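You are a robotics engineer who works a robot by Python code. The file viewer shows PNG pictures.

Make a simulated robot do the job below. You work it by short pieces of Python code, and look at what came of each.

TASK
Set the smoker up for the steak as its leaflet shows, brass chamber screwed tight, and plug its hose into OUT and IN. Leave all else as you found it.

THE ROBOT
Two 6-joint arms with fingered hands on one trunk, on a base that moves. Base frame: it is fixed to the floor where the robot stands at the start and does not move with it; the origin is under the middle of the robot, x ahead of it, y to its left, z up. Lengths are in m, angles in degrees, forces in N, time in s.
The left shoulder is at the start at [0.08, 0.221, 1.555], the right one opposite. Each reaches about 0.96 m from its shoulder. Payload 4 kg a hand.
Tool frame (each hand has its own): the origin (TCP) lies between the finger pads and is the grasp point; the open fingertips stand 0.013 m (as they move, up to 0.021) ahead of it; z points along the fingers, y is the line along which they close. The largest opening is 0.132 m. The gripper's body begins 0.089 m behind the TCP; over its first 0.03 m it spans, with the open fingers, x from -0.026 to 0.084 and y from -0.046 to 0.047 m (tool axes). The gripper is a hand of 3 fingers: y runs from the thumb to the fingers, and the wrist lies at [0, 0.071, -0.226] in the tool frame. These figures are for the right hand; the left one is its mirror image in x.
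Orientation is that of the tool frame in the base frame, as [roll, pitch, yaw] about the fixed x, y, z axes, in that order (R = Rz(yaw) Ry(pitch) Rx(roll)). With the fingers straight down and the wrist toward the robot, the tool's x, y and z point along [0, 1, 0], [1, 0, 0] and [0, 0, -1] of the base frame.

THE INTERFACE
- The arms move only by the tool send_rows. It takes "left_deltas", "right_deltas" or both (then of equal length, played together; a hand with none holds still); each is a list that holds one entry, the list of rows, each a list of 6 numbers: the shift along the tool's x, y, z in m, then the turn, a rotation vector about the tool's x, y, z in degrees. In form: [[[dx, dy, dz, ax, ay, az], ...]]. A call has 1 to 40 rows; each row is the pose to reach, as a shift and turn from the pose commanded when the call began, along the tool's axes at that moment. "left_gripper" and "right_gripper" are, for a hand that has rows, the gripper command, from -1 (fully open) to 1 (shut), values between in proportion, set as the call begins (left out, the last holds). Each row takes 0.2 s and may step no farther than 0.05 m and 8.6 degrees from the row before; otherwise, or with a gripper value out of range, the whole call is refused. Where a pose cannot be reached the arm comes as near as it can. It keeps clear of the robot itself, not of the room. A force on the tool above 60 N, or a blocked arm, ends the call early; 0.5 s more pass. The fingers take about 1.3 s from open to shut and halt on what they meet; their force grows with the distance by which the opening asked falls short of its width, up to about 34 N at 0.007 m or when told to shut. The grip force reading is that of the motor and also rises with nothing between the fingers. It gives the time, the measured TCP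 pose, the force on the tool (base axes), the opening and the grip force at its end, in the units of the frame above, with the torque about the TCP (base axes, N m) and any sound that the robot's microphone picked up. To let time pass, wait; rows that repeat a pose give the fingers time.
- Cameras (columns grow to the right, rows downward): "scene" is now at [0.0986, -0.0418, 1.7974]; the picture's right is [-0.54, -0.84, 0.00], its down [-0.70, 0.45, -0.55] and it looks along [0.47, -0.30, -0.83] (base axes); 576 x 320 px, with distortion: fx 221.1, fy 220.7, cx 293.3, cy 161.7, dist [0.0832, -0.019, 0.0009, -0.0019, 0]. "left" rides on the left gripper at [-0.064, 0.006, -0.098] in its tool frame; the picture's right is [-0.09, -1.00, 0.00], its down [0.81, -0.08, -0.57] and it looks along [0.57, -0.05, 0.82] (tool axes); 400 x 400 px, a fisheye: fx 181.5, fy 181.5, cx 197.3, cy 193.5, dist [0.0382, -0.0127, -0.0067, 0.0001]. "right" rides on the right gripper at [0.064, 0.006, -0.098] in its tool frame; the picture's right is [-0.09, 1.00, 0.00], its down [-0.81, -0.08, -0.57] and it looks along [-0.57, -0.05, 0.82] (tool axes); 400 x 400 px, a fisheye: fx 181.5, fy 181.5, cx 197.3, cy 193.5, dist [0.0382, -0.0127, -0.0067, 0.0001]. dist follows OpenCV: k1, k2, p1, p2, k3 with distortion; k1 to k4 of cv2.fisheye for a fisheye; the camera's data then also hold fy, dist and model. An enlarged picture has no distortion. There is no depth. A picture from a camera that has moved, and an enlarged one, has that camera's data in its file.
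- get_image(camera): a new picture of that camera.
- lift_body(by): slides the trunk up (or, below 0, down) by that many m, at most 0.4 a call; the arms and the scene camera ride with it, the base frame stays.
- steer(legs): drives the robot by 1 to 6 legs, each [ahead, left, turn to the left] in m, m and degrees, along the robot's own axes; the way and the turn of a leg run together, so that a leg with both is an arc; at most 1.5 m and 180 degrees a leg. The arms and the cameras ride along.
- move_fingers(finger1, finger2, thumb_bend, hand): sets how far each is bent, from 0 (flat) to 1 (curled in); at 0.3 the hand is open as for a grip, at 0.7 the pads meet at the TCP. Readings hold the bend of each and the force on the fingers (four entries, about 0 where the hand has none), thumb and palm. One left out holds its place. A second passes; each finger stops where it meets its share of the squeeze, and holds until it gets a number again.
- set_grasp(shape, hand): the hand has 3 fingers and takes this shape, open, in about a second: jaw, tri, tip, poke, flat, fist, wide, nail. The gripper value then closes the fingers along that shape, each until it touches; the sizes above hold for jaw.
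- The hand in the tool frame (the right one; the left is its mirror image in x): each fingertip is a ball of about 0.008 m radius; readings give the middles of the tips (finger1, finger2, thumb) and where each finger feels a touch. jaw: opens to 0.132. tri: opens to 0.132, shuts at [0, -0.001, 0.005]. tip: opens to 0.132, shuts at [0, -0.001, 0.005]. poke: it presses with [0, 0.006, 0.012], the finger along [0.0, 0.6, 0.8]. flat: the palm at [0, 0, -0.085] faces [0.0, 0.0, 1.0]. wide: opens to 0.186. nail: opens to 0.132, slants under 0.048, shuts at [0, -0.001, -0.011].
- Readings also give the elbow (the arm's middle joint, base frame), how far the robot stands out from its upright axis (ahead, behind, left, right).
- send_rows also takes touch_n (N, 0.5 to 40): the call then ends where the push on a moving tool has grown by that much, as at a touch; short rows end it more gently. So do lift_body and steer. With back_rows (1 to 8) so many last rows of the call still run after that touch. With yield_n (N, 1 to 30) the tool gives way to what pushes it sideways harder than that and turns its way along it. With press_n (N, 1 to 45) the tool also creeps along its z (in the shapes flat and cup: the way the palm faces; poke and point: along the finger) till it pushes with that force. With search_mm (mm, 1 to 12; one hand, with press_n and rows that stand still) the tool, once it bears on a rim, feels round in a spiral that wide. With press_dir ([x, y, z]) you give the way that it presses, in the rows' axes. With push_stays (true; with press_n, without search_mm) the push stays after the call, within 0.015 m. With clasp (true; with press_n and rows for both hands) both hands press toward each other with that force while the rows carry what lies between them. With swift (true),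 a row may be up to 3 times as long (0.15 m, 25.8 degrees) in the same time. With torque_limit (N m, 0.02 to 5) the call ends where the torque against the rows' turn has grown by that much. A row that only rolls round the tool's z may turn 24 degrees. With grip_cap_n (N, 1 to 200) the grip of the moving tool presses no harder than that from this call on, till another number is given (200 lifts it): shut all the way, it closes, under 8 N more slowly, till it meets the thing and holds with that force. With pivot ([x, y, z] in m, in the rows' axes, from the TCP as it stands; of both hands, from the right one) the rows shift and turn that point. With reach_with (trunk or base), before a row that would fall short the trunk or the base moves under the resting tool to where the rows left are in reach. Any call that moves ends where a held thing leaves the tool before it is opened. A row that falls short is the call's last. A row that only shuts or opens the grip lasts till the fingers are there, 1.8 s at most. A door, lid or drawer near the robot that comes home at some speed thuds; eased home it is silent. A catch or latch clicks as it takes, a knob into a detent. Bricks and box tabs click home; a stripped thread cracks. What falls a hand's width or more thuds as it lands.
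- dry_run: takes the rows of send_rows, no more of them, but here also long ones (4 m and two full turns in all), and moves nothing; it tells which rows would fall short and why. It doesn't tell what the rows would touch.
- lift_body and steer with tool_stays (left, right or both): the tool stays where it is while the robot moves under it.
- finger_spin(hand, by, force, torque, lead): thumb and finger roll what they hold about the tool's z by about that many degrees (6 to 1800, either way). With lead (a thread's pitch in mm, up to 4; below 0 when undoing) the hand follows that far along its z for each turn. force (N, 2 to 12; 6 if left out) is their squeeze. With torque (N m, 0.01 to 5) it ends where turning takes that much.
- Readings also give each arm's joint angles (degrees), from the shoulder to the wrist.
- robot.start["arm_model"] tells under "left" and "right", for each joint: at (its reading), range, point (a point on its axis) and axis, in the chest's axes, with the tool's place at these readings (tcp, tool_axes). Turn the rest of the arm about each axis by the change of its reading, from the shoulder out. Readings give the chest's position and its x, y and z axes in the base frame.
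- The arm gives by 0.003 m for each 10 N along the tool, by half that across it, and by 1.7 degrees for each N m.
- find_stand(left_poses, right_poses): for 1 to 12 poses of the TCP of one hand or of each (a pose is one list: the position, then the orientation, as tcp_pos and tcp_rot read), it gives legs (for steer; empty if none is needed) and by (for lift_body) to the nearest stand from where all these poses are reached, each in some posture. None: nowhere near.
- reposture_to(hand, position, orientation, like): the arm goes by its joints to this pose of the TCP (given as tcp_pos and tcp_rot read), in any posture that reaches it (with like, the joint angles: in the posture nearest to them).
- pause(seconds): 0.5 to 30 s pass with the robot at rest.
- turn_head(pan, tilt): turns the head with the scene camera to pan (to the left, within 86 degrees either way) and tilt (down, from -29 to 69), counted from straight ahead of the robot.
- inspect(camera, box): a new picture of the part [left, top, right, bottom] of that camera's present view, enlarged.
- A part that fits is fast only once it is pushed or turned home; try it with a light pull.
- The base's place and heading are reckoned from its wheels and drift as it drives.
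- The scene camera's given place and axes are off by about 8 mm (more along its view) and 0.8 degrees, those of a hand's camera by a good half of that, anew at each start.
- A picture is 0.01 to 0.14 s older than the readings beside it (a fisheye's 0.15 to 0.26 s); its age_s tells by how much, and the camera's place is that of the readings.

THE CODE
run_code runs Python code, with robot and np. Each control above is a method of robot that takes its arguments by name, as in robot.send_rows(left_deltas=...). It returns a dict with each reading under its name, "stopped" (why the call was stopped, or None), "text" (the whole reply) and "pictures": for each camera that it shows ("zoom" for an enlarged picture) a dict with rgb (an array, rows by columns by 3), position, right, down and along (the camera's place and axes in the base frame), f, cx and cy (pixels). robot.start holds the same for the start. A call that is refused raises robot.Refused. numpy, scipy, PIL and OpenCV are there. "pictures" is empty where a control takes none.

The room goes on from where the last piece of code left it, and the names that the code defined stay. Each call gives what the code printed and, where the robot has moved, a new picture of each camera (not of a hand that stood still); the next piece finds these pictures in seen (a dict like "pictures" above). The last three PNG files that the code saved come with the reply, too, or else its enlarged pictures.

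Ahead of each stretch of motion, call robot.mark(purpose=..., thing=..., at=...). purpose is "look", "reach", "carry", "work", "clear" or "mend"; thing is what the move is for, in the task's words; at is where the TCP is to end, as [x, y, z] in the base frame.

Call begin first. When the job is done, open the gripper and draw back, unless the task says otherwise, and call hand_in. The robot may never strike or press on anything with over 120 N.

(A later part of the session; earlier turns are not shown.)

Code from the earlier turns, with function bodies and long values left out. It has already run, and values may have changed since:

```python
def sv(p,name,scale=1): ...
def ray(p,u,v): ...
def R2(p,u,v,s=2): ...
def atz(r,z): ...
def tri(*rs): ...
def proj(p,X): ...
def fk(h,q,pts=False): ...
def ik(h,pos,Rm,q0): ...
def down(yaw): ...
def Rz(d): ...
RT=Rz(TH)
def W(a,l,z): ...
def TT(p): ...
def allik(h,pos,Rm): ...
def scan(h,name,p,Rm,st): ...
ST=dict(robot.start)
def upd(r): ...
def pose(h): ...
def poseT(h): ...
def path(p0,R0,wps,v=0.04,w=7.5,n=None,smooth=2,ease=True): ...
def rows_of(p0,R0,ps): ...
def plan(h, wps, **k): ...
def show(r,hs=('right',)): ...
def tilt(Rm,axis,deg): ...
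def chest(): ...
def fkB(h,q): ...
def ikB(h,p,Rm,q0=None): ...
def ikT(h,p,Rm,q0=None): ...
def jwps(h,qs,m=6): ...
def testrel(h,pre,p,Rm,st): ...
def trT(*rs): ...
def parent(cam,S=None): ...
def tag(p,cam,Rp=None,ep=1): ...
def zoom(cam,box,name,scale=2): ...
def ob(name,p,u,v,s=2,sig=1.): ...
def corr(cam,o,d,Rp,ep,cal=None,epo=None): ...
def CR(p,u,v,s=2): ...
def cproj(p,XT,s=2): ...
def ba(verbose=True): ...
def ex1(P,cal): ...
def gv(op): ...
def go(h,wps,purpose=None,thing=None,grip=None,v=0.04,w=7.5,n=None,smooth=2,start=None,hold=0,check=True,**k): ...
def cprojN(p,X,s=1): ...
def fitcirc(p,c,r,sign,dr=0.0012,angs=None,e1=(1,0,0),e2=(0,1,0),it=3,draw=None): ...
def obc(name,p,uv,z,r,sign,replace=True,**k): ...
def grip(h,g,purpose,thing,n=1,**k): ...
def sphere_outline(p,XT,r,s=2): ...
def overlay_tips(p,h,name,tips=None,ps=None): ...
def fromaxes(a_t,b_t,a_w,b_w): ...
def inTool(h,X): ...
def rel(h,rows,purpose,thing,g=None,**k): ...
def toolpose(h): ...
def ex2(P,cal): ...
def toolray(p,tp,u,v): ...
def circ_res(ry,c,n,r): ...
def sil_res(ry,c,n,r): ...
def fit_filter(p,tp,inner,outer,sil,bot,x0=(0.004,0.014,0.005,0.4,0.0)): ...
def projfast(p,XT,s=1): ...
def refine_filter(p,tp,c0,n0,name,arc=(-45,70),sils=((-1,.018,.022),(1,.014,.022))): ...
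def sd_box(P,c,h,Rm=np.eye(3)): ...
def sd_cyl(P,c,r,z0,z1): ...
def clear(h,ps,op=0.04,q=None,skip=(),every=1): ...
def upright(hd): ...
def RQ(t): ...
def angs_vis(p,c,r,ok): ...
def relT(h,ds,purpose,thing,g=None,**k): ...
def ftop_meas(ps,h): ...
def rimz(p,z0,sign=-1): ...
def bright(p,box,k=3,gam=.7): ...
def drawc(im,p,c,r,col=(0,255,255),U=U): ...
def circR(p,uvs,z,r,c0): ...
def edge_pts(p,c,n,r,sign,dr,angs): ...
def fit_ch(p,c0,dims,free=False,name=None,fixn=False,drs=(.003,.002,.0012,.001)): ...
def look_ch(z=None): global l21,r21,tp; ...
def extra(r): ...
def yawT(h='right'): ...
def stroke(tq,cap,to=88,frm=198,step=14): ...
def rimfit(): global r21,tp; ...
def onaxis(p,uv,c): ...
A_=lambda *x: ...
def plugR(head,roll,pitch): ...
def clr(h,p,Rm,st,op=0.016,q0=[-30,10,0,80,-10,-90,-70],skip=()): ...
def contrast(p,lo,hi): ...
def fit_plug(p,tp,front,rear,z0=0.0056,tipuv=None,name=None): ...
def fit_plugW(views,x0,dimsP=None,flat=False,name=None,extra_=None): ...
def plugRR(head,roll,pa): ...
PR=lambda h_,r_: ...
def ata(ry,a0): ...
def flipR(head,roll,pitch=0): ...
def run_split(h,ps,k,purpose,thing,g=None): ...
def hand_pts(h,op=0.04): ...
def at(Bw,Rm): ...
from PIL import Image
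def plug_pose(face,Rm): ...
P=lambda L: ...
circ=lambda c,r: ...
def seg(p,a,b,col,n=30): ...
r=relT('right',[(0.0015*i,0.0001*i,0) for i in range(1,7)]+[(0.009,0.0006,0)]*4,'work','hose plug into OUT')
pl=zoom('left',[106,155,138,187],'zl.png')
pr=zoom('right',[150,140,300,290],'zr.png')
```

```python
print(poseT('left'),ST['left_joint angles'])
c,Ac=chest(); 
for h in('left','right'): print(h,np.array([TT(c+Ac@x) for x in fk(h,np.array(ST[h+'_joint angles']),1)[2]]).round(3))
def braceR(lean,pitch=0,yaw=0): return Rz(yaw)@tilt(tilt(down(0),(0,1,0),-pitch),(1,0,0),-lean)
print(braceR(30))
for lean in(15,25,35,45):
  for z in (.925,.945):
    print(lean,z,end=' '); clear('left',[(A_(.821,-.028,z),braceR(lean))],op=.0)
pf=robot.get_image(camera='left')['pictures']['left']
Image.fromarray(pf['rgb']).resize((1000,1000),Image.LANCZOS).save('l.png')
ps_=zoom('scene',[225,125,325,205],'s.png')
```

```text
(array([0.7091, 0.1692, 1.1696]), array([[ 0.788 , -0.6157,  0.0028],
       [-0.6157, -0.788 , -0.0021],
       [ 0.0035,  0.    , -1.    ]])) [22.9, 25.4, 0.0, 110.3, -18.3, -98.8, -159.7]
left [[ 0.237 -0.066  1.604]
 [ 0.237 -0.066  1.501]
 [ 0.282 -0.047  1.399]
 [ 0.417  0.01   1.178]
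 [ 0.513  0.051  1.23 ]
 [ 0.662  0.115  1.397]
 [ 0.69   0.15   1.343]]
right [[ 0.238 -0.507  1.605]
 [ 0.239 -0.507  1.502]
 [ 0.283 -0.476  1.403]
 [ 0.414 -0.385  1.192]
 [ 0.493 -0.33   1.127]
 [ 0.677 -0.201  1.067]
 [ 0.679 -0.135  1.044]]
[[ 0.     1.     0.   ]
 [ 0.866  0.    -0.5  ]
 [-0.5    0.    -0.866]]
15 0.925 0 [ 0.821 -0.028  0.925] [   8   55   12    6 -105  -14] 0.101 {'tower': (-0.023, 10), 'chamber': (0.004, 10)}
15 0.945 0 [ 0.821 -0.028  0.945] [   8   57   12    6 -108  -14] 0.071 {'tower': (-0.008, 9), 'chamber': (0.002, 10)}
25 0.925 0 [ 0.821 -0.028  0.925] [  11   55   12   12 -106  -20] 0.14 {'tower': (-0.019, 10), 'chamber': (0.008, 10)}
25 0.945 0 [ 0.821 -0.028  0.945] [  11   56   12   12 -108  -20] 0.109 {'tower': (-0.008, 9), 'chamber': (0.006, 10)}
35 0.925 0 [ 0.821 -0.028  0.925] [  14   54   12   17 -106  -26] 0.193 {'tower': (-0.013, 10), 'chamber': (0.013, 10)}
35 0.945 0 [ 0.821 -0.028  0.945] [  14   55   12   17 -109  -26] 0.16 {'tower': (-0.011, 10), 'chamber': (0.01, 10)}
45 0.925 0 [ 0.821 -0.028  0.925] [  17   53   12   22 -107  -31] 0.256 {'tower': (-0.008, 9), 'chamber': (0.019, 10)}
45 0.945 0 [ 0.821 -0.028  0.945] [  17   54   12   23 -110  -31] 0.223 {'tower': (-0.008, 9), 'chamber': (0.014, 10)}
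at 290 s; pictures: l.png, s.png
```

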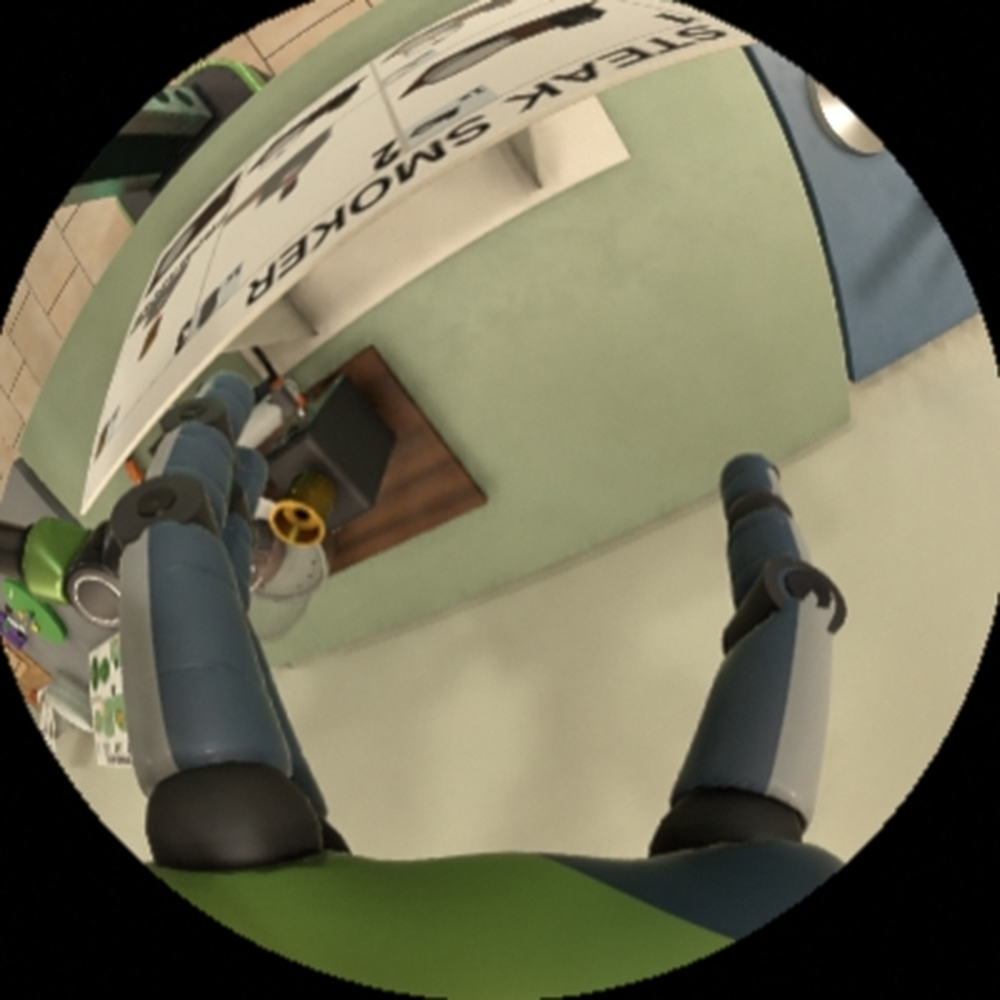

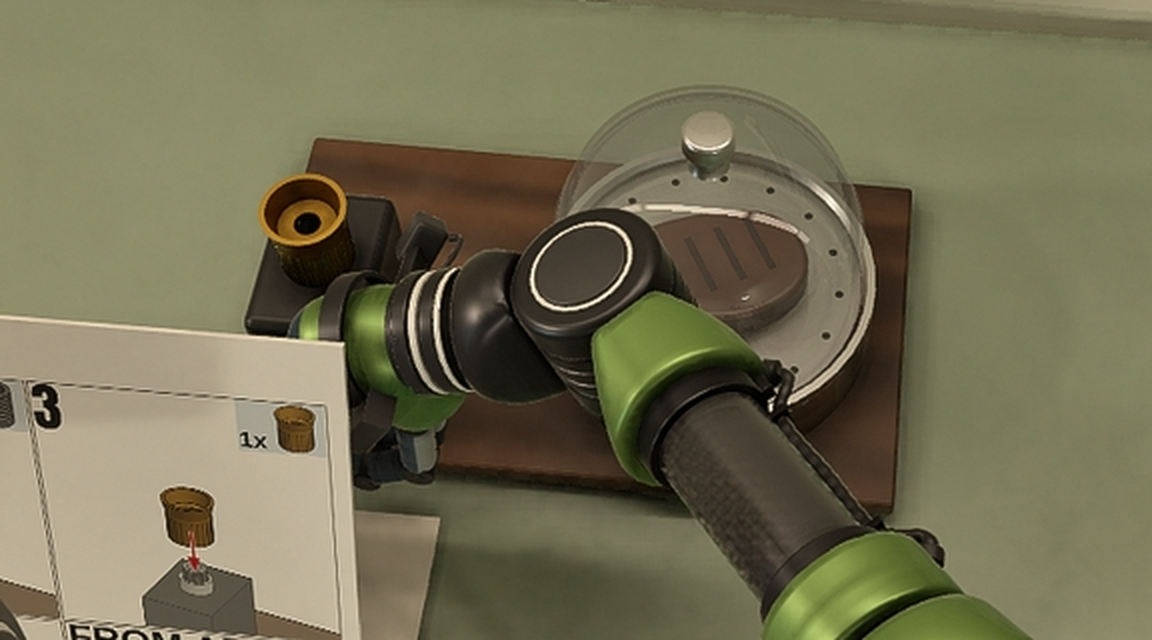

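```python
def braceR(lean,pitch=0,yaw=0): return Rz(yaw)@tilt(tilt(down(-90),(0,1,0),-pitch),(1,0,0),-lean)
print(braceR(30,10))
for pitch in (0,10,20):
 for lean in(20,35,50):
  for z in (.93,.955):
    print(pitch,lean,z,end=' '); clear('left',[(A_(.823,-.028,z),braceR(lean,pitch))],op=.0)
print({k:v['range'] if isinstance(v,dict) and 'range' in v else None for k,v in robot.start['arm_model']['left'].items()} if isinstance(robot.start['arm_model']['left'],dict) else '')
print(str(robot.start['arm_model']['left'])[:1200])
```

```text
[[ 0.9848  0.      0.1736]
 [ 0.0868 -0.866  -0.4924]
 [ 0.1504  0.5    -0.8529]]
0 20 0.93 0 [ 0.823 -0.028  0.93 ] [  5  35  53 -20 -86 -94] 0.0 {'leaflet': (0.038, 27), 'tower': (0.005, 2), 'chamber': (-0.001, 19)}
0 20 0.955 0 [ 0.823 -0.028  0.955] [  5  35  58 -20 -91 -95] 0.0 {'leaflet': (0.049, 27), 'tower': (0.006, 1), 'chamber': (0.019, 19)}
0 35 0.93 0 [ 0.823 -0.028  0.93 ] [  10   38   47   -5  -83 -100] 0.0 {'leaflet': (0.039, 27), 'tower': (0.006, 1), 'chamber': (0.022, 19)}
0 35 0.955 0 [ 0.823 -0.028  0.955] [  10   37   53   -5  -88 -101] 0.0 {'leaflet': (0.049, 27), 'tower': (0.006, 1), 'chamber': (0.026, 2)}
0 50 0.93 0 [ 0.823 -0.028  0.93 ] [  16   45   29   10  -77 -108] 0.0 {'leaflet': (0.046, 27), 'tower': (0.006, 1), 'chamber': (0.027, 2)}
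0 50 0.955 0 [ 0.823 -0.028  0.955] [  16   41   40   10  -84 -107] 0.0 {'leaflet': (0.048, 27), 'tower': (0.006, 1), 'chamber': (0.027, 1)}
10 20 0.93 0 [ 0.823 -0.028  0.93 ] [  5  27  66 -20 -83 -89] 0.0 {'leaflet': (0.024, 27), 'tower': (-0.002, 2), 'chamber': (-0.006, 19)}
10 20 0.955 0 [ 0.823 -0.028  0.955] [  5  27  70 -20 -87 -91] 0.0 {'leaflet': (0.036, 27), 'tower': (0.004, 1), 'chamber': (0.007, 19)}
10 35 0.93 0 [ 0.823 -0.028  0.93 ] [ 11  29  61  -4 -81 -95] 0.0 {'leaflet': (0.021, 27), 'tower': (-0.0, 2), 'chamber': (0.016, 19)}
10 35 0.955 0 [ 0.823 -0.028  0.955] [ 11  29  66  -4 -86 -95] 0.0 {'leaflet': (0.033, 27), 'tower': (0.004, 1), 'chamber': (0.018, 19)}
10 50 0.93 0 [ 0.823 -0.028  0.93 ] [  16   33   50   11  -79 -101] 0.0 {'leaflet': (0.014, 27), 'tower': (-0.0, 2), 'chamber': (0.02, 2)}
10 50 0.955 0 [ 0.823 -0.028  0.955] [  16   32   56   11  -83 -100] 0.0 {'leaflet': (0.025, 27), 'tower': (0.004, 1), 'chamber': (0.02, 2)}
20 20 0.93 0 [ 0.823 -0.028  0.93 ] [  5  20  74 -20 -78 -83] 0.0 {'leaflet': (0.006, 28), 'tower': (-0.008, 2), 'chamber': (-0.006, 14)}
20 20 0.955 0 [ 0.823 -0.028  0.955] [  5  20  78 -20 -81 -85] 0.0 {'leaflet': (0.023, 28), 'tower': (0.003, 1), 'chamber': (-0.0, 19)}
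20 35 0.93 0 [ 0.823 -0.028  0.93 ] [ 11  22  71  -4 -76 -89] 0.0 {'leaflet': (0.001, 28), 'tower': (-0.007, 2), 'chamber': (0.004, 3)}
20 35 0.955 0 [ 0.823 -0.028  0.955] [ 11  22  75  -4 -81 -89] 0.0 {'leaflet': (0.018, 28), 'tower': (0.003, 1), 'chamber': (0.005, 3)}
20 50 0.93 0 [ 0.823 -0.028  0.93 ] [ 17  25  62  12 -75 -95] 0.0 {'leaflet': (-0.012, 28), 'tower': (-0.007, 2), 'chamber': (0.014, 2), 'rib': (0.042, 28)}
20 50 0.955 0 [ 0.823 -0.028  0.955] [ 17  24  67  12 -79 -94] 0.0 {'leaflet': (0.004, 28), 'tower': (0.003, 1), 'chamber': (0.014, 2)}
{'at': None, 'range': None, 'point': None, 'axis': None, 'slides': None, 'tcp': None, 'tool_axes': None}
{'at': [17.71, 37.44, 0.0, 40.14, -12.61, -115.5, -19.33], 'range': [[-107.0, 107.0], [-66.0, 124.0], [0.0, 0.0], [2.0, 147.0], [-164.0, 164.0], [-115.0, 115.0], [-172.0, 172.0]], 'point': [[0.0762, 0.2216, 0.1038], [0.0764, 0.2215, 0.0002], [0.1418, 0.2423, -0.089], [0.3229, 0.2999, -0.2739], [0.4171, 0.3299, -0.3343], [0.6335, 0.399, -0.3839], [0.5888, 0.3991, -0.4377]], 'axis': [[-0.0023, 0.0004, 1.0], [0.3042, -0.9526, 0.0011], [0.0, 0.0, 0.0], [0.3042, -0.9526, 0.0011], [-0.9308, -0.297, 0.2131], [0.2526, -0.944, -0.2122], [0.6391, -0.0019, 0.7691]], 'slides': [False, False, False, False, False, False, False], 'tcp': [0.5639, 0.3993, -0.6098], 'tool_axes': [[0.002, 1.0, 0.0008], [1.0, -0.002, 0.0048], [0.0048, 0.0008, -1.0]]}
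at 290 s; pictures: none, as the robot has not moved
```

```python
pr_ref=pr
Rb=braceR(35)
p0,R0=poseT('left')
wps=[(A_(.80,.085,1.075),braceR(22,0,-12)),(A_(.836,.015,.995),Rb),(A_(.836,-.028,.935),Rb)]
ps=path(p0,R0,wps,v=.028,w=6,smooth=2)
_=clear('left',ps,op=.01)
r=go('left',wps,'reach','smoker, to steady it',grip=.9,v=.028,w=6,smooth=2)
pq=zoom('left',[110,100,290,280],'zl.png')
```

```text
0 [0.717 0.161 1.161] [  22   26  107  -19  -99 -156] 0.0 {}
1 [0.731 0.149 1.146] [  20   28  102  -20 -100 -151] 0.0 {}
2 [0.745 0.136 1.132] [  19   30   97  -20 -101 -145] 0.0 {}
3 [0.759 0.123 1.117] [  18   31   91  -20 -101 -140] 0.0 {}
4 [0.773 0.11  1.103] [  18   33   85  -19 -102 -134] 0.0 {}
5 [0.787 0.097 1.088] [  17   35   79  -18 -102 -128] 0.0 {}
6 [0.799 0.083 1.073] [  16   37   74  -16 -101 -123] 0.0 {}
7 [0.808 0.069 1.056] [  16   38   69  -14 -100 -118] 0.0 {}
8 [0.816 0.053 1.039] [  15   38   65  -11  -98 -114] 0.0 {}
9 [0.824 0.038 1.022] [  15   39   60   -9  -96 -110] 0.0 {'tower': (0.05, 0)}
10 [0.831 0.023 1.004] [  14   40   55   -7  -93 -107] 0.0 {'tower': (0.033, 0), 'chamber': (0.046, 1)}
11 [0.835 0.008 0.985] [  13   40   51   -5  -90 -104] 0.0 {'tower': (0.023, 0), 'chamber': (0.044, 1)}
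12 [ 0.836 -0.006  0.966] [  12   40   48   -5  -87 -102] 0.0 {'tower': (0.022, 0), 'chamber': (0.041, 2)}
13 [ 0.836 -0.02   0.946] [  11   41   44   -5  -84 -101] 0.0 {'tower': (0.019, 1), 'chamber': (0.033, 19)}
14 [ 0.836 -0.028  0.935] [  10   41   42   -5  -82 -100] 0.0 {'tower': (0.019, 1), 'chamber': (0.024, 19)}
stopped: None t 293.8 []
left T [ 0.8355 -0.0276  0.9388] y [-0.     -0.8181  0.575 ] z [-0.     -0.575  -0.8181] F [-0.2663 -0.1705 -0.3   ] M [ 0.0025 -0.0097  0.03  ] open 0.0069 grip 0.2 q [10.4, 39.5, 0.0, 44.7, -4.9, -83.3, -100.0]
at 294 s; pictures: scene, left, zl.png
```

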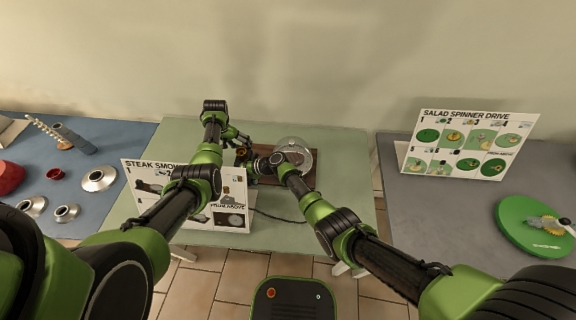

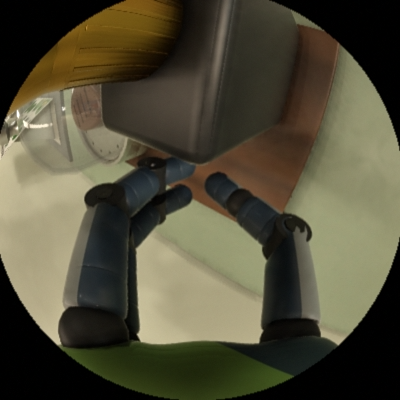

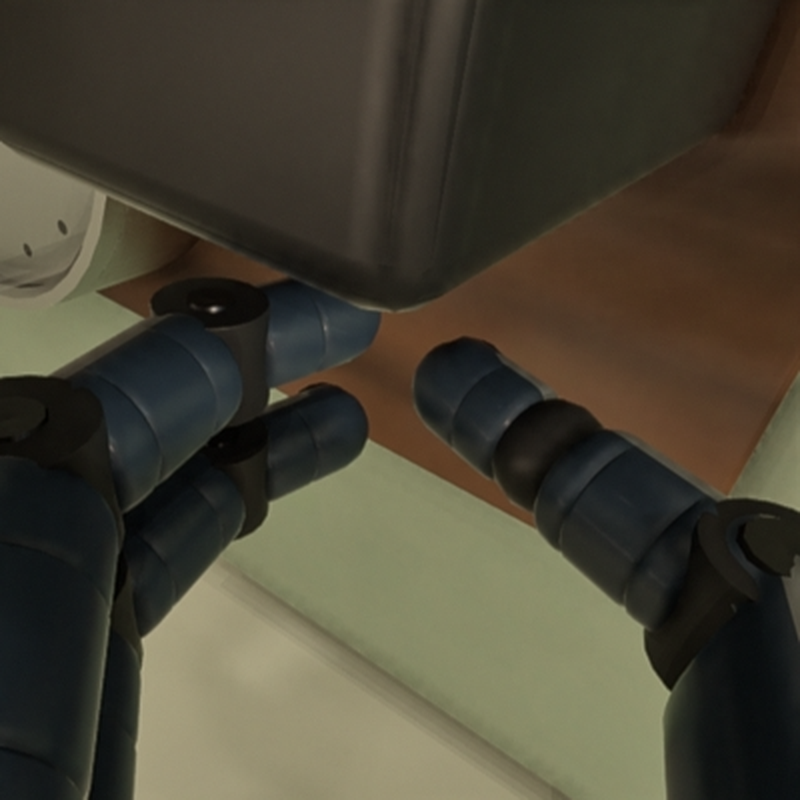

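```python
r=relT('left',[(-0.004*i,0,0) for i in range(1,3)]+[(-0.008-0.002*i,0,0) for i in range(1,10)],'reach','smoker, to steady it',touch_n=4)
print(np.round(RT.T@np.array(r['right_wrist_force']),1))
pq=zoom('left',[110,100,290,280],'zl.png')
```

```text
stopped: stopped in row 9 (left hand): the force on the tool changed by as much as was asked; the commanded pose now lies on the row's line, as far along as the tool got t 296.2 []
left T [ 0.8201 -0.0284  0.9355] y [ 0.001  -0.8192  0.5736] z [-0.0014 -0.5736 -0.8192] F [ 3.1303 -0.5489 -0.9   ] M [0.0314 0.0389 0.05  ] open 0.0069 grip 0.0 q [10.7, 35.4, 0.0, 51.8, -4.9, -86.3, -100.5]
[[-0.0122, 0.0113, 0.0054], [0.0111, 0.0107, 0.0057], [-0.0004, -0.0122, 0.0043]] [1.5, 0.0, 0.1, 0.1, 0.0, 0.1] [[-0.0196, 0.0321, -0.019], None, None]
[-2.9  0.2  1.4]
at 296 s; pictures: scene, left, zl.png
```

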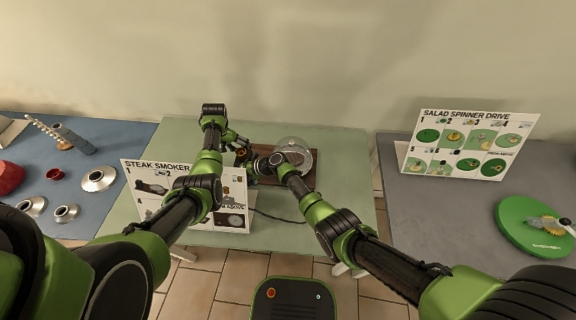

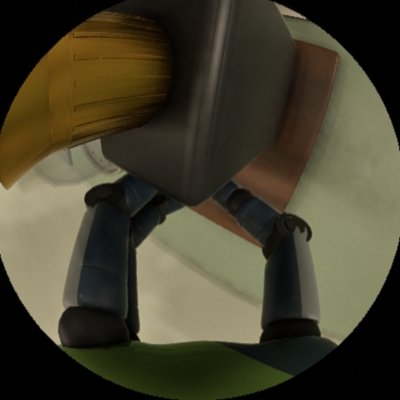

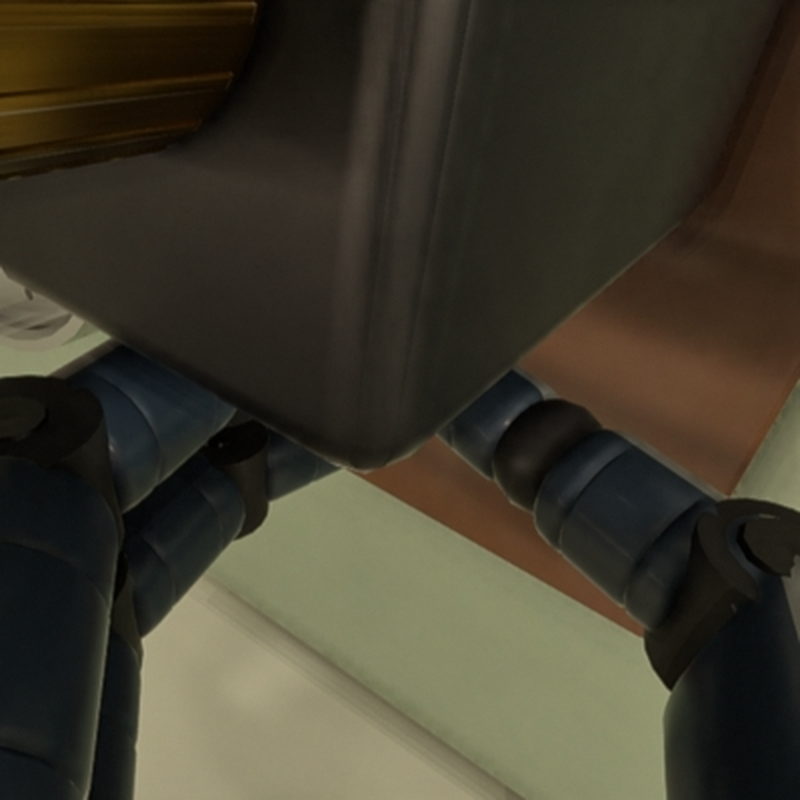

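```python
pr=zoom('right',[150,140,300,290],'zr.png')
a_=np.array(bright(pr_ref,None,1.8,.6)); b_=np.array(bright(pr,None,1.8,.6))
Image.fromarray(np.hstack([a_,b_])).save('zr.png')
print(poseT('right')[0],toolpose('right')[0],ST['right_finger forces'],ST['right_opening'],ST.get('right_finger_force'))
```

```text
[ 0.683  -0.0268  0.9074] [ 0.6834 -0.0269  0.9084] [11.8, 9.5, 0.1, 0.0, 22.2, 0.1] 0.0116 24.4
at 296 s; pictures: zr.png
```

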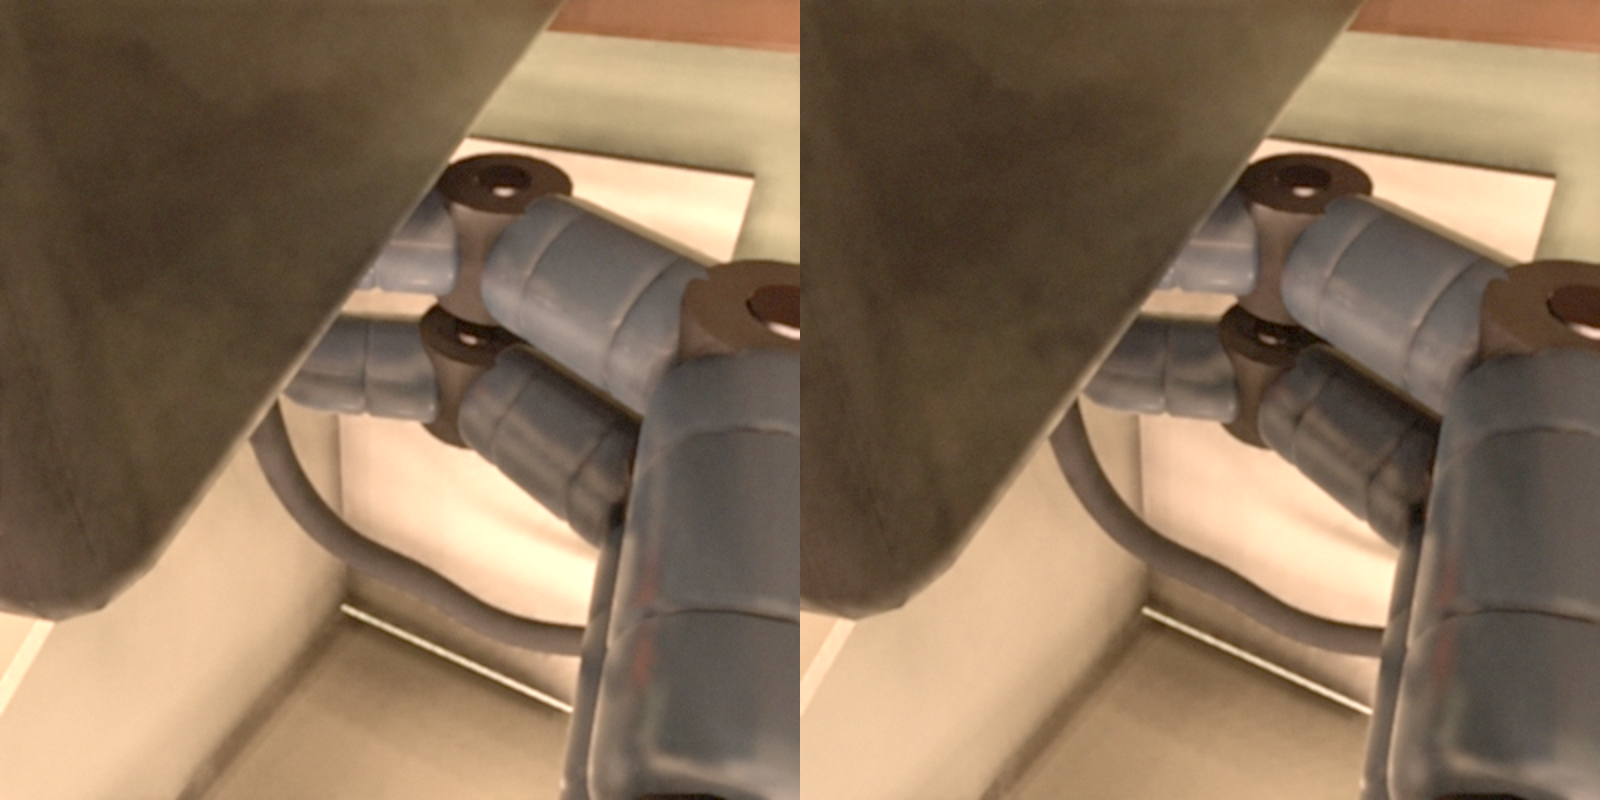

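```python
def rel2(dl,dr_,purpose,thing,main='right',**k):
    a={}
    for h,ds in(('left',dl),('right',dr_)):
        Rm=poseT(h)[1]
        a[h+'_deltas']=[[[float(v) for v in list(Rm.T@np.array(d[:3],float))+(list(Rm.T@np.array(d[3:],float)) if len(d)>3 else [0,0,0])] for d in ds]]
    ds=dr_ if main=='right' else dl
    robot.mark(purpose=purpose,thing=thing,at=(RT@(poseT(main)[0]+np.array(ds[-1][:3]))).round(4).tolist())
    r=robot.send_rows(**a,**k); show(r,('left','right'))
    for h in('left','right'):
        m=r.get(h+'_mean force'); print(h,ST[h+'_finger forces'],r.get(h+'_touch'),None if m is None else (RT.T@np.array(m)).round(1))
    return r
f=[.17,.34,.5,.67,.84,1,1,1,1]
r=rel2([(-.005*s,0,0) for s in f],[(.013*s,0,0) for s in f],'work','hose plug into OUT',grip_cap_n=32)
extra(r)
pr=zoom('right',[150,140,300,290],'zr.png')
a_=np.array(bright(pr_ref,None,1.8,.6)); b_=np.array(bright(pr,None,1.8,.6))
Image.fromarray(np.hstack([a_,b_])).save('zr.png')
```

```text
stopped: None t 298.1 []
left T [ 0.8181 -0.0273  0.9374] y [ 0.0092 -0.8201  0.5721] z [ 0.0021 -0.5721 -0.8201] F [15.0113  0.6007 -2.    ] M [0.0474 0.3833 0.23  ] open 0.0068 grip 0.1 q [10.7, 35.6, 0.0, 51.5, -5.1, -86.3, -100.0]
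right T [ 0.6848 -0.0252  0.9054] y [-0.0216 -0.8658 -0.5   ] z [ 0.0044  0.5    -0.866 ] F [-31.5223  -2.6125   6.6   ] M [-0.0279 -0.4197 -0.33  ] open 0.0123 grip 32.2 q [-35.0, 30.1, 0.0, 44.0, 77.0, -51.1, 85.6]
left [15.3, 0.0, 0.0, 0.1, 0.1, 0.0] [[-0.0181, 0.0324, -0.0209], None, None] [15.   0.3 -2.3]
right [16.2, 18.4, 0.0, 0.0, 34.5, 0.0] [[0.0114, 0.0076, -0.0122], [-0.0096, 0.0073, -0.0122], [-0.0006, -0.0068, -0.0143]] [-31.3  -2.9   7.6]
['t: 298.1', "right joints allow a turn about the tool's z of: [40.0, -20.0]"]
at 298 s; pictures: scene, zr.png
```

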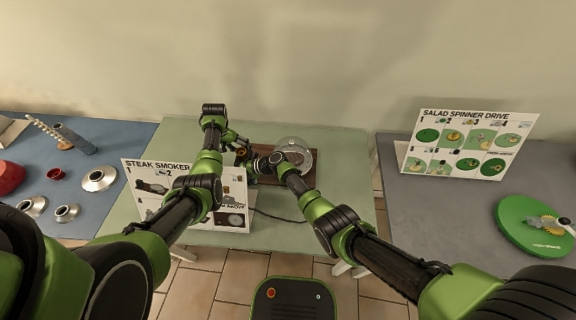

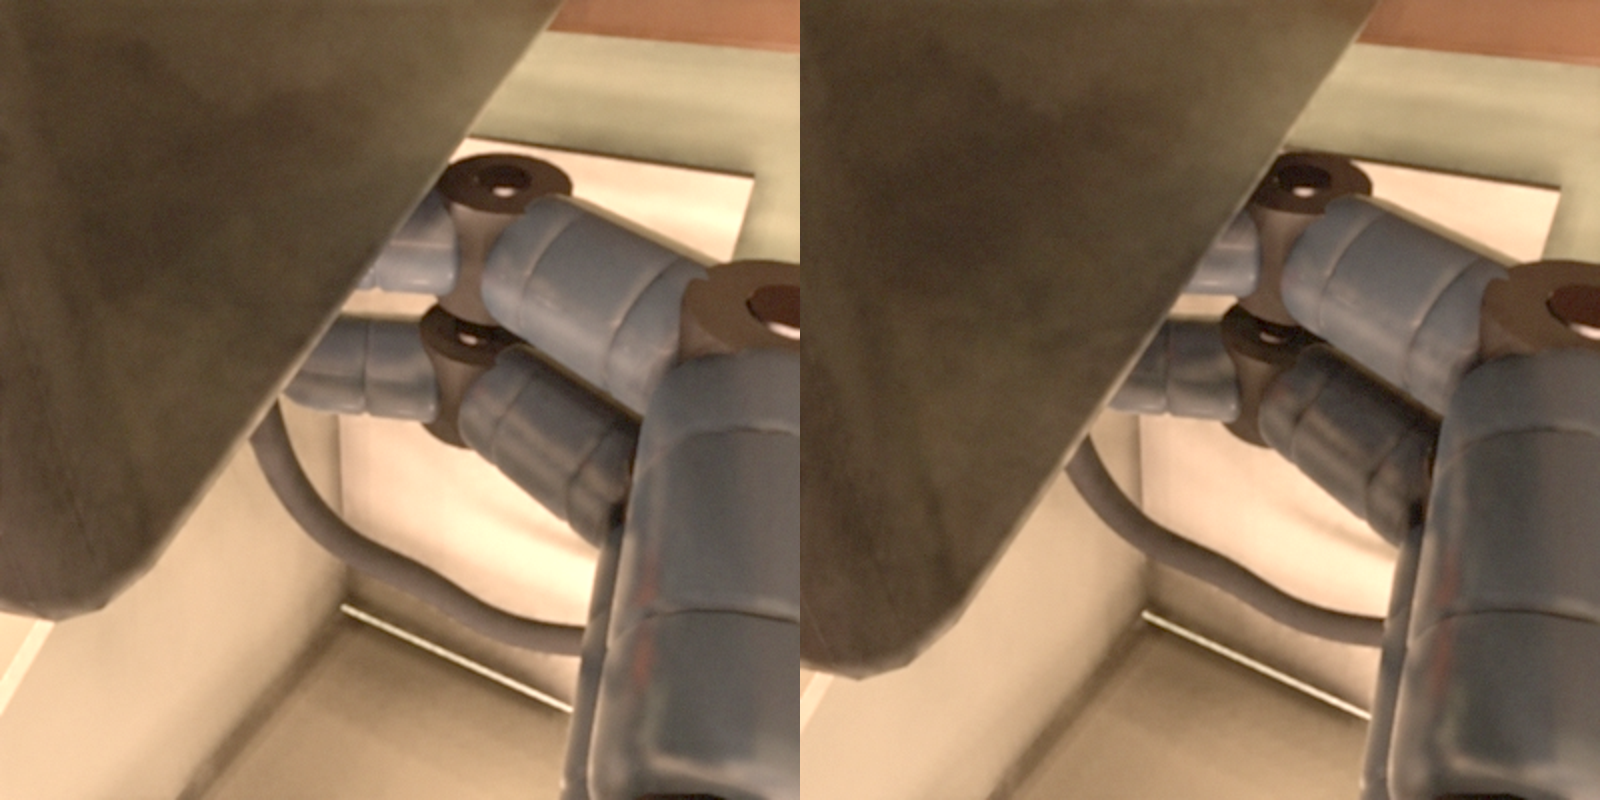

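```python
pr_31=pr
Rm=poseT('right')[1]
rows=[]
N=12
for i in range(1,N+1):
    t=i/N; amp=3.2*min(1,i/2,(N-i)/2); ph=2*np.pi*i/8
    s=min(1,i/2)
    d=A_(-.003*s,-.0006*s,.0018*s)
    rv=A_(7*np.sin(np.pi*t),amp*np.sin(ph),-1.5*s-amp*np.cos(ph))
    rows.append([float(v) for v in list(Rm.T@d)+list(Rm.T@rv)])
rows+=[rows[-1]]*3
robot.mark(purpose='work',thing='hose plug into OUT',at=ST['right_tcp_pos'])
print(robot.dry_run(right_deltas=[rows],pivot=[.028,0,-.0125])['text'][:200])
r=robot.send_rows(right_deltas=[rows],pivot=[.028,0,-.0125],press_n=20,press_dir=[1,0,0])
show(r,('left','right')); extra(r)
for h in('left','right'): print(h,ST[h+'_finger forces'],r.get(h+'_touch'),(RT.T@np.array(r[h+'_mean force'])).round(1))
pr=zoom('right',[150,140,300,290],'zr.png')
a_=np.array(bright(pr_31,None,1.8,.6)); b_=np.array(bright(pr,None,1.8,.6))
Image.fromarray(np.hstack([a_,b_])).save('zr.png')
```

```text
every row is in reach
right fingertips at the last pose, as now bent (base frame): [[0.673, -0.215, 0.913], [0.65, -0.207, 0.913], [0.667, -0.192, 0.929]]
stopped: None t 301.4 []
left T [ 0.8182 -0.027   0.937 ] y [ 0.0077 -0.8191  0.5736] z [ 0.0011 -0.5736 -0.8191] F [12.0982  1.5141 -1.2   ] M [-0.0082  0.3177  0.15  ] open 0.007 grip 0.0 q [10.7, 35.2, 0.0, 52.2, -5.0, -86.6, -100.2]
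right T [ 0.6908 -0.0252  0.9063] y [-0.0492 -0.862  -0.5045] z [ 0.0126  0.5045 -0.8633] F [-19.2313  -0.6371   3.7   ] M [-0.0262 -0.182  -0.19  ] open 0.0126 grip 32.4 q [-34.8, 29.9, 0.0, 44.7, 76.9, -50.2, 86.8]
['t: 301.4', "right joints allow a turn about the tool's z of: [40.0, -30.0]", 'heard: snap']
left [11.9, 0.0, 0.0, 0.0, 0.0, 0.0] [[-0.0177, 0.0323, -0.0211], None, None] [11.6  0.8 -1.7]
right [15.9, 16.7, 0.0, 0.0, 33.1, 0.0] [[0.0117, 0.0096, -0.0129], [-0.0092, 0.0084, -0.0122], [0.0002, -0.0068, -0.0154]] [-16.2  -0.7   4.4]
at 301 s; pictures: scene, right, zr.png
```

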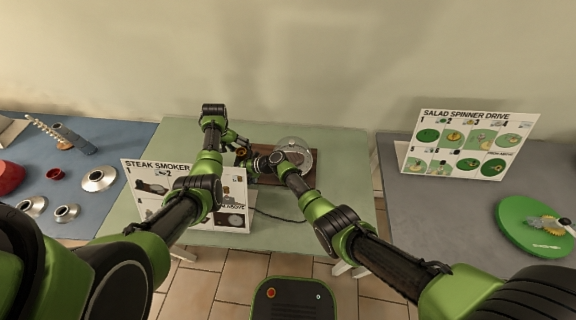

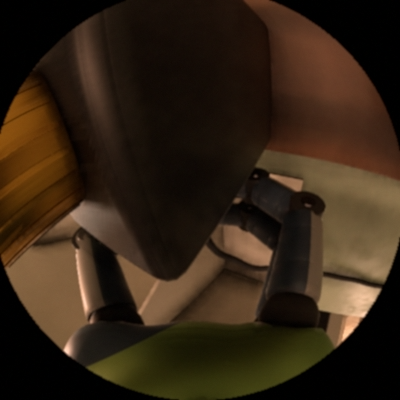

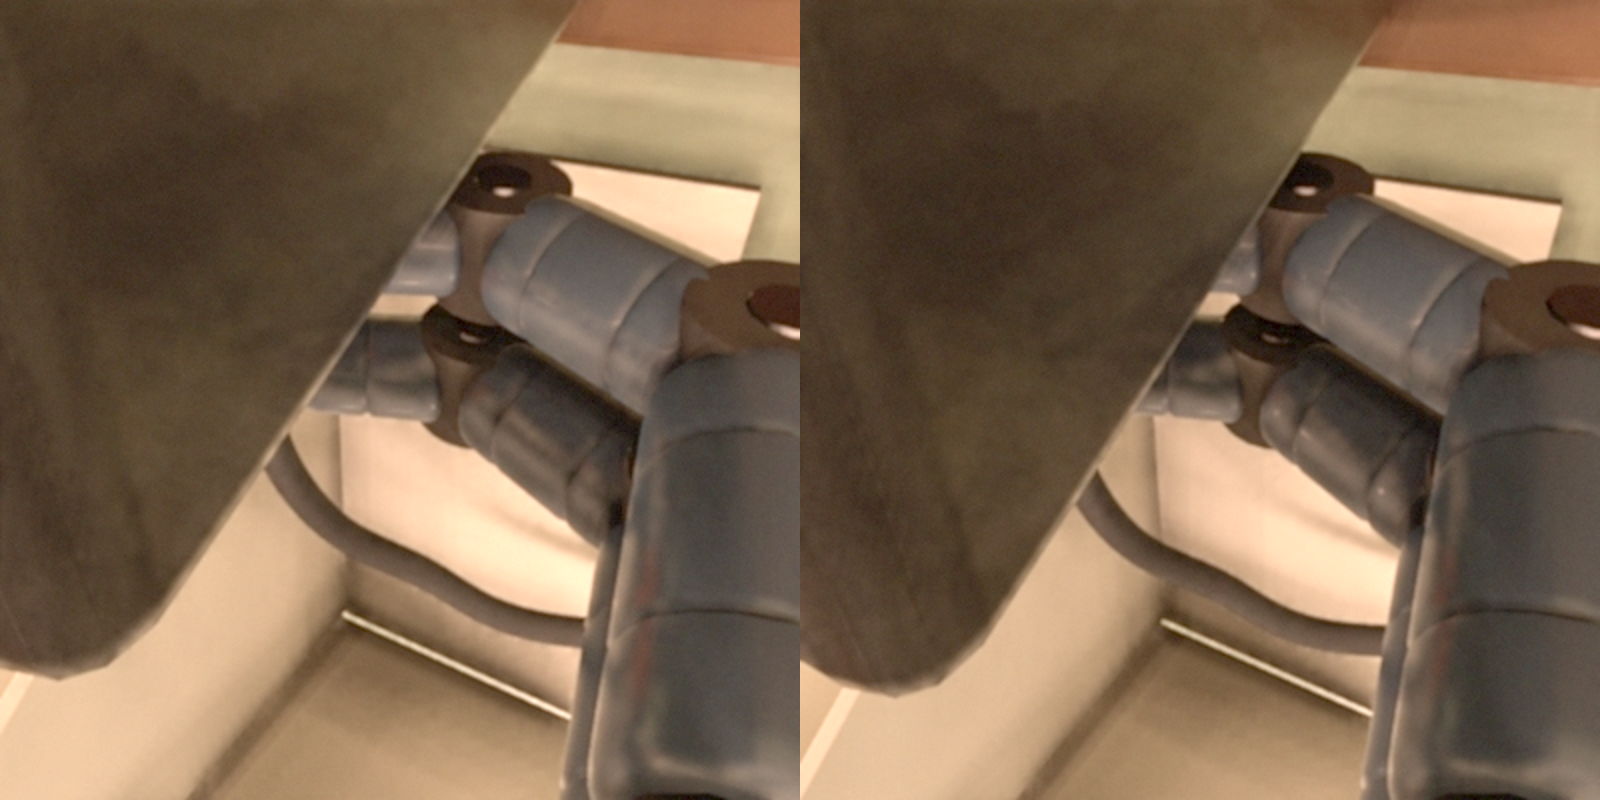

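```python
pr_in=pr
f=[.25,.5,.75,1,1,1,1]
r=rel2([(.008*s,0,0) for s in f],[(-.0085*s,0,0) for s in f],'work','hose plug in OUT, light pull')
extra(r)
pr=zoom('right',[150,140,300,290],'zr.png')
a_=np.array(bright(pr_in,None,1.8,.6)); b_=np.array(bright(pr,None,1.8,.6))
Image.fromarray(np.hstack([a_,b_])).save('zr.png')
```

```text
stopped: None t 302.9 []
left T [ 0.8229 -0.0282  0.9375] y [ 0.0004 -0.8182  0.575 ] z [ 0.0024 -0.575  -0.8181] F [-0.4135  0.4111 -0.4   ] M [ 0.0195 -0.0363  0.01  ] open 0.007 grip 0.0 q [10.6, 36.1, 0.0, 50.7, -4.9, -85.7, -100.4]
right T [ 0.6894 -0.0251  0.9083] y [-0.046  -0.8631 -0.503 ] z [ 0.0147  0.5029 -0.8642] F [-2.2823  0.8666  0.4   ] M [-0.0147  0.0582 -0.02  ] open 0.0121 grip 31.7 q [-35.0, 29.2, 0.0, 46.1, 76.5, -50.0, 87.4]
left [0.0, 0.1, 0.0, 0.1, 0.1, 0.0] None [0.2 0.  0.3]
right [15.4, 13.9, 0.0, 0.1, 29.6, 0.1] [[0.0103, 0.009, -0.0119], [-0.0092, 0.0076, -0.012], [0.0004, -0.0071, -0.0141]] [-2.6  1.  -0.3]
['t: 302.9', "right joints allow a turn about the tool's z of: [40.0, -40.0]"]
at 303 s; pictures: scene, left, zr.png
```

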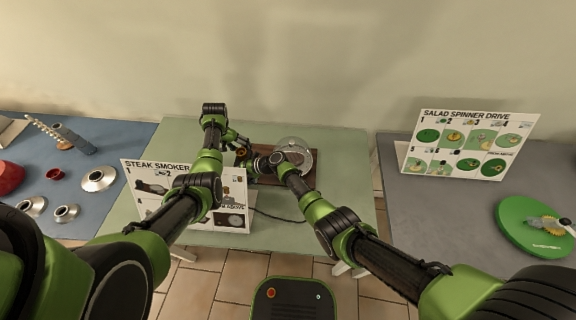

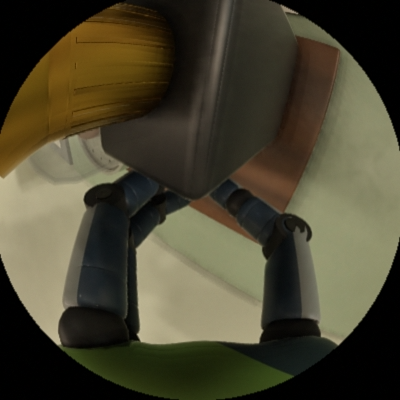

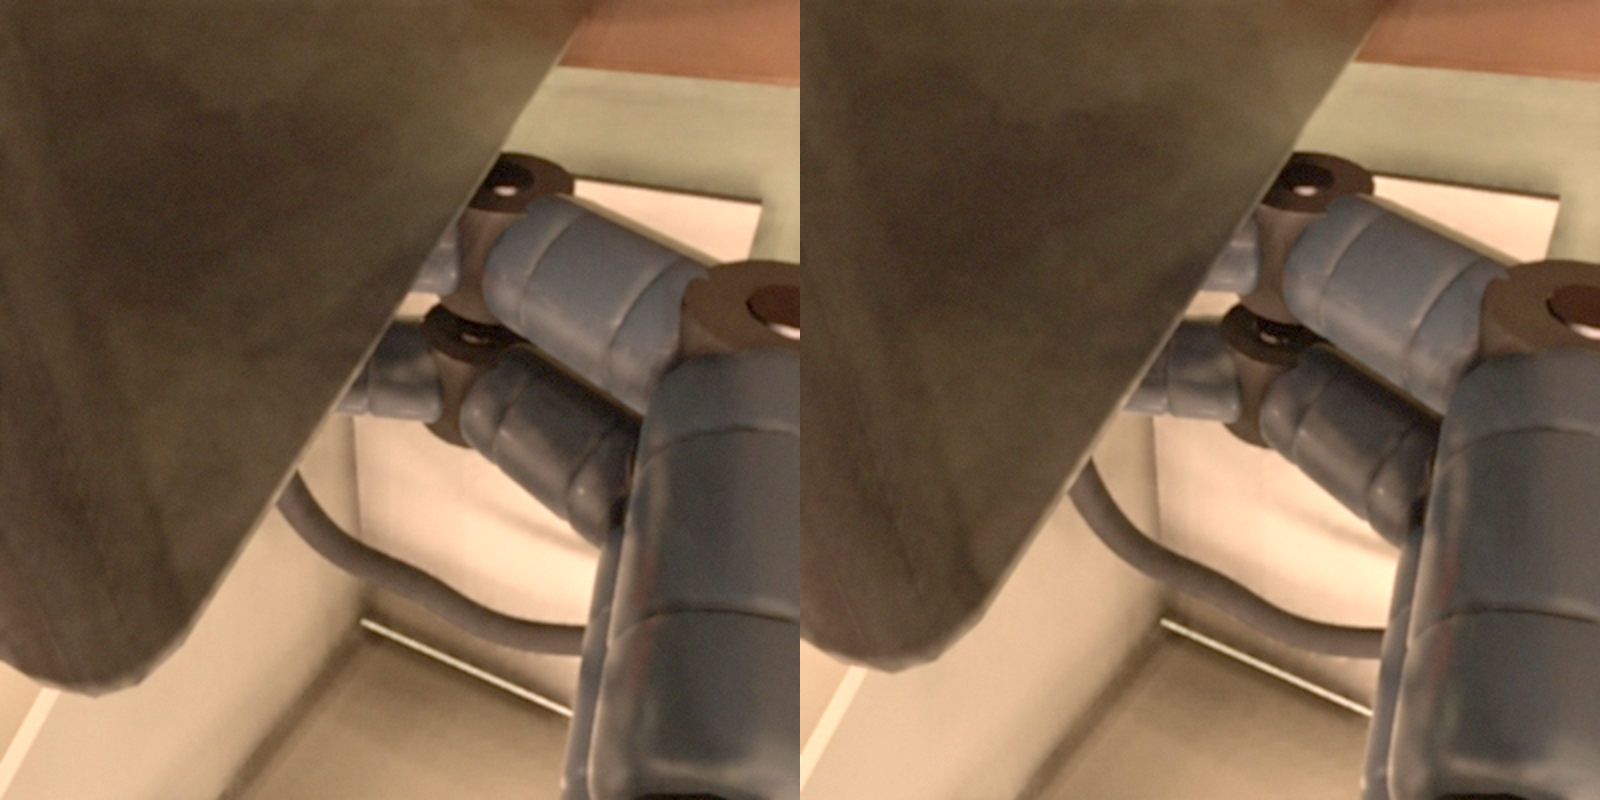

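```python
r=relT('right',[(-.0015,0,0),(-.003,0,0),(-.003,0,0),(-.003,0,0)],'work','hose plug in OUT, light pull')
extra(r); print((RT.T@np.array(r['right_mean force'])).round(1))
pr=zoom('right',[150,140,300,290],'zr.png')
a_=np.array(bright(pr_in,None,1.8,.6)); b_=np.array(bright(pr,None,1.8,.6))
Image.fromarray(np.hstack([a_,b_])).save('zr.png')
ps_=zoom('scene',[230,130,370,250],'s.png')
```

```text
stopped: None t 303.8 []
right T [ 0.6892 -0.0253  0.9084] y [-0.0466 -0.863  -0.503 ] z [ 0.017   0.5028 -0.8642] F [ 4.3882  0.5946 -0.5   ] M [-0.0004  0.1237  0.01  ] open 0.0121 grip 32.1 q [-35.0, 28.8, 0.0, 46.9, 76.1, -50.0, 87.9]
[[0.0122, 0.0145, -0.0109], [-0.0123, 0.0125, -0.0115], [-0.0001, -0.0123, -0.0164]] [15.2, 12.5, 0.0, 0.0, 29.0, 0.1] [[0.011, 0.0087, -0.0115], [-0.0091, 0.0083, -0.012], [-0.0004, -0.0076, -0.0155]]
['t: 303.8', "right joints allow a turn about the tool's z of: [40.0, -40.0]"]
[ 3.6  1.  -0.9]
at 304 s; pictures: scene, zr.png, s.png
```

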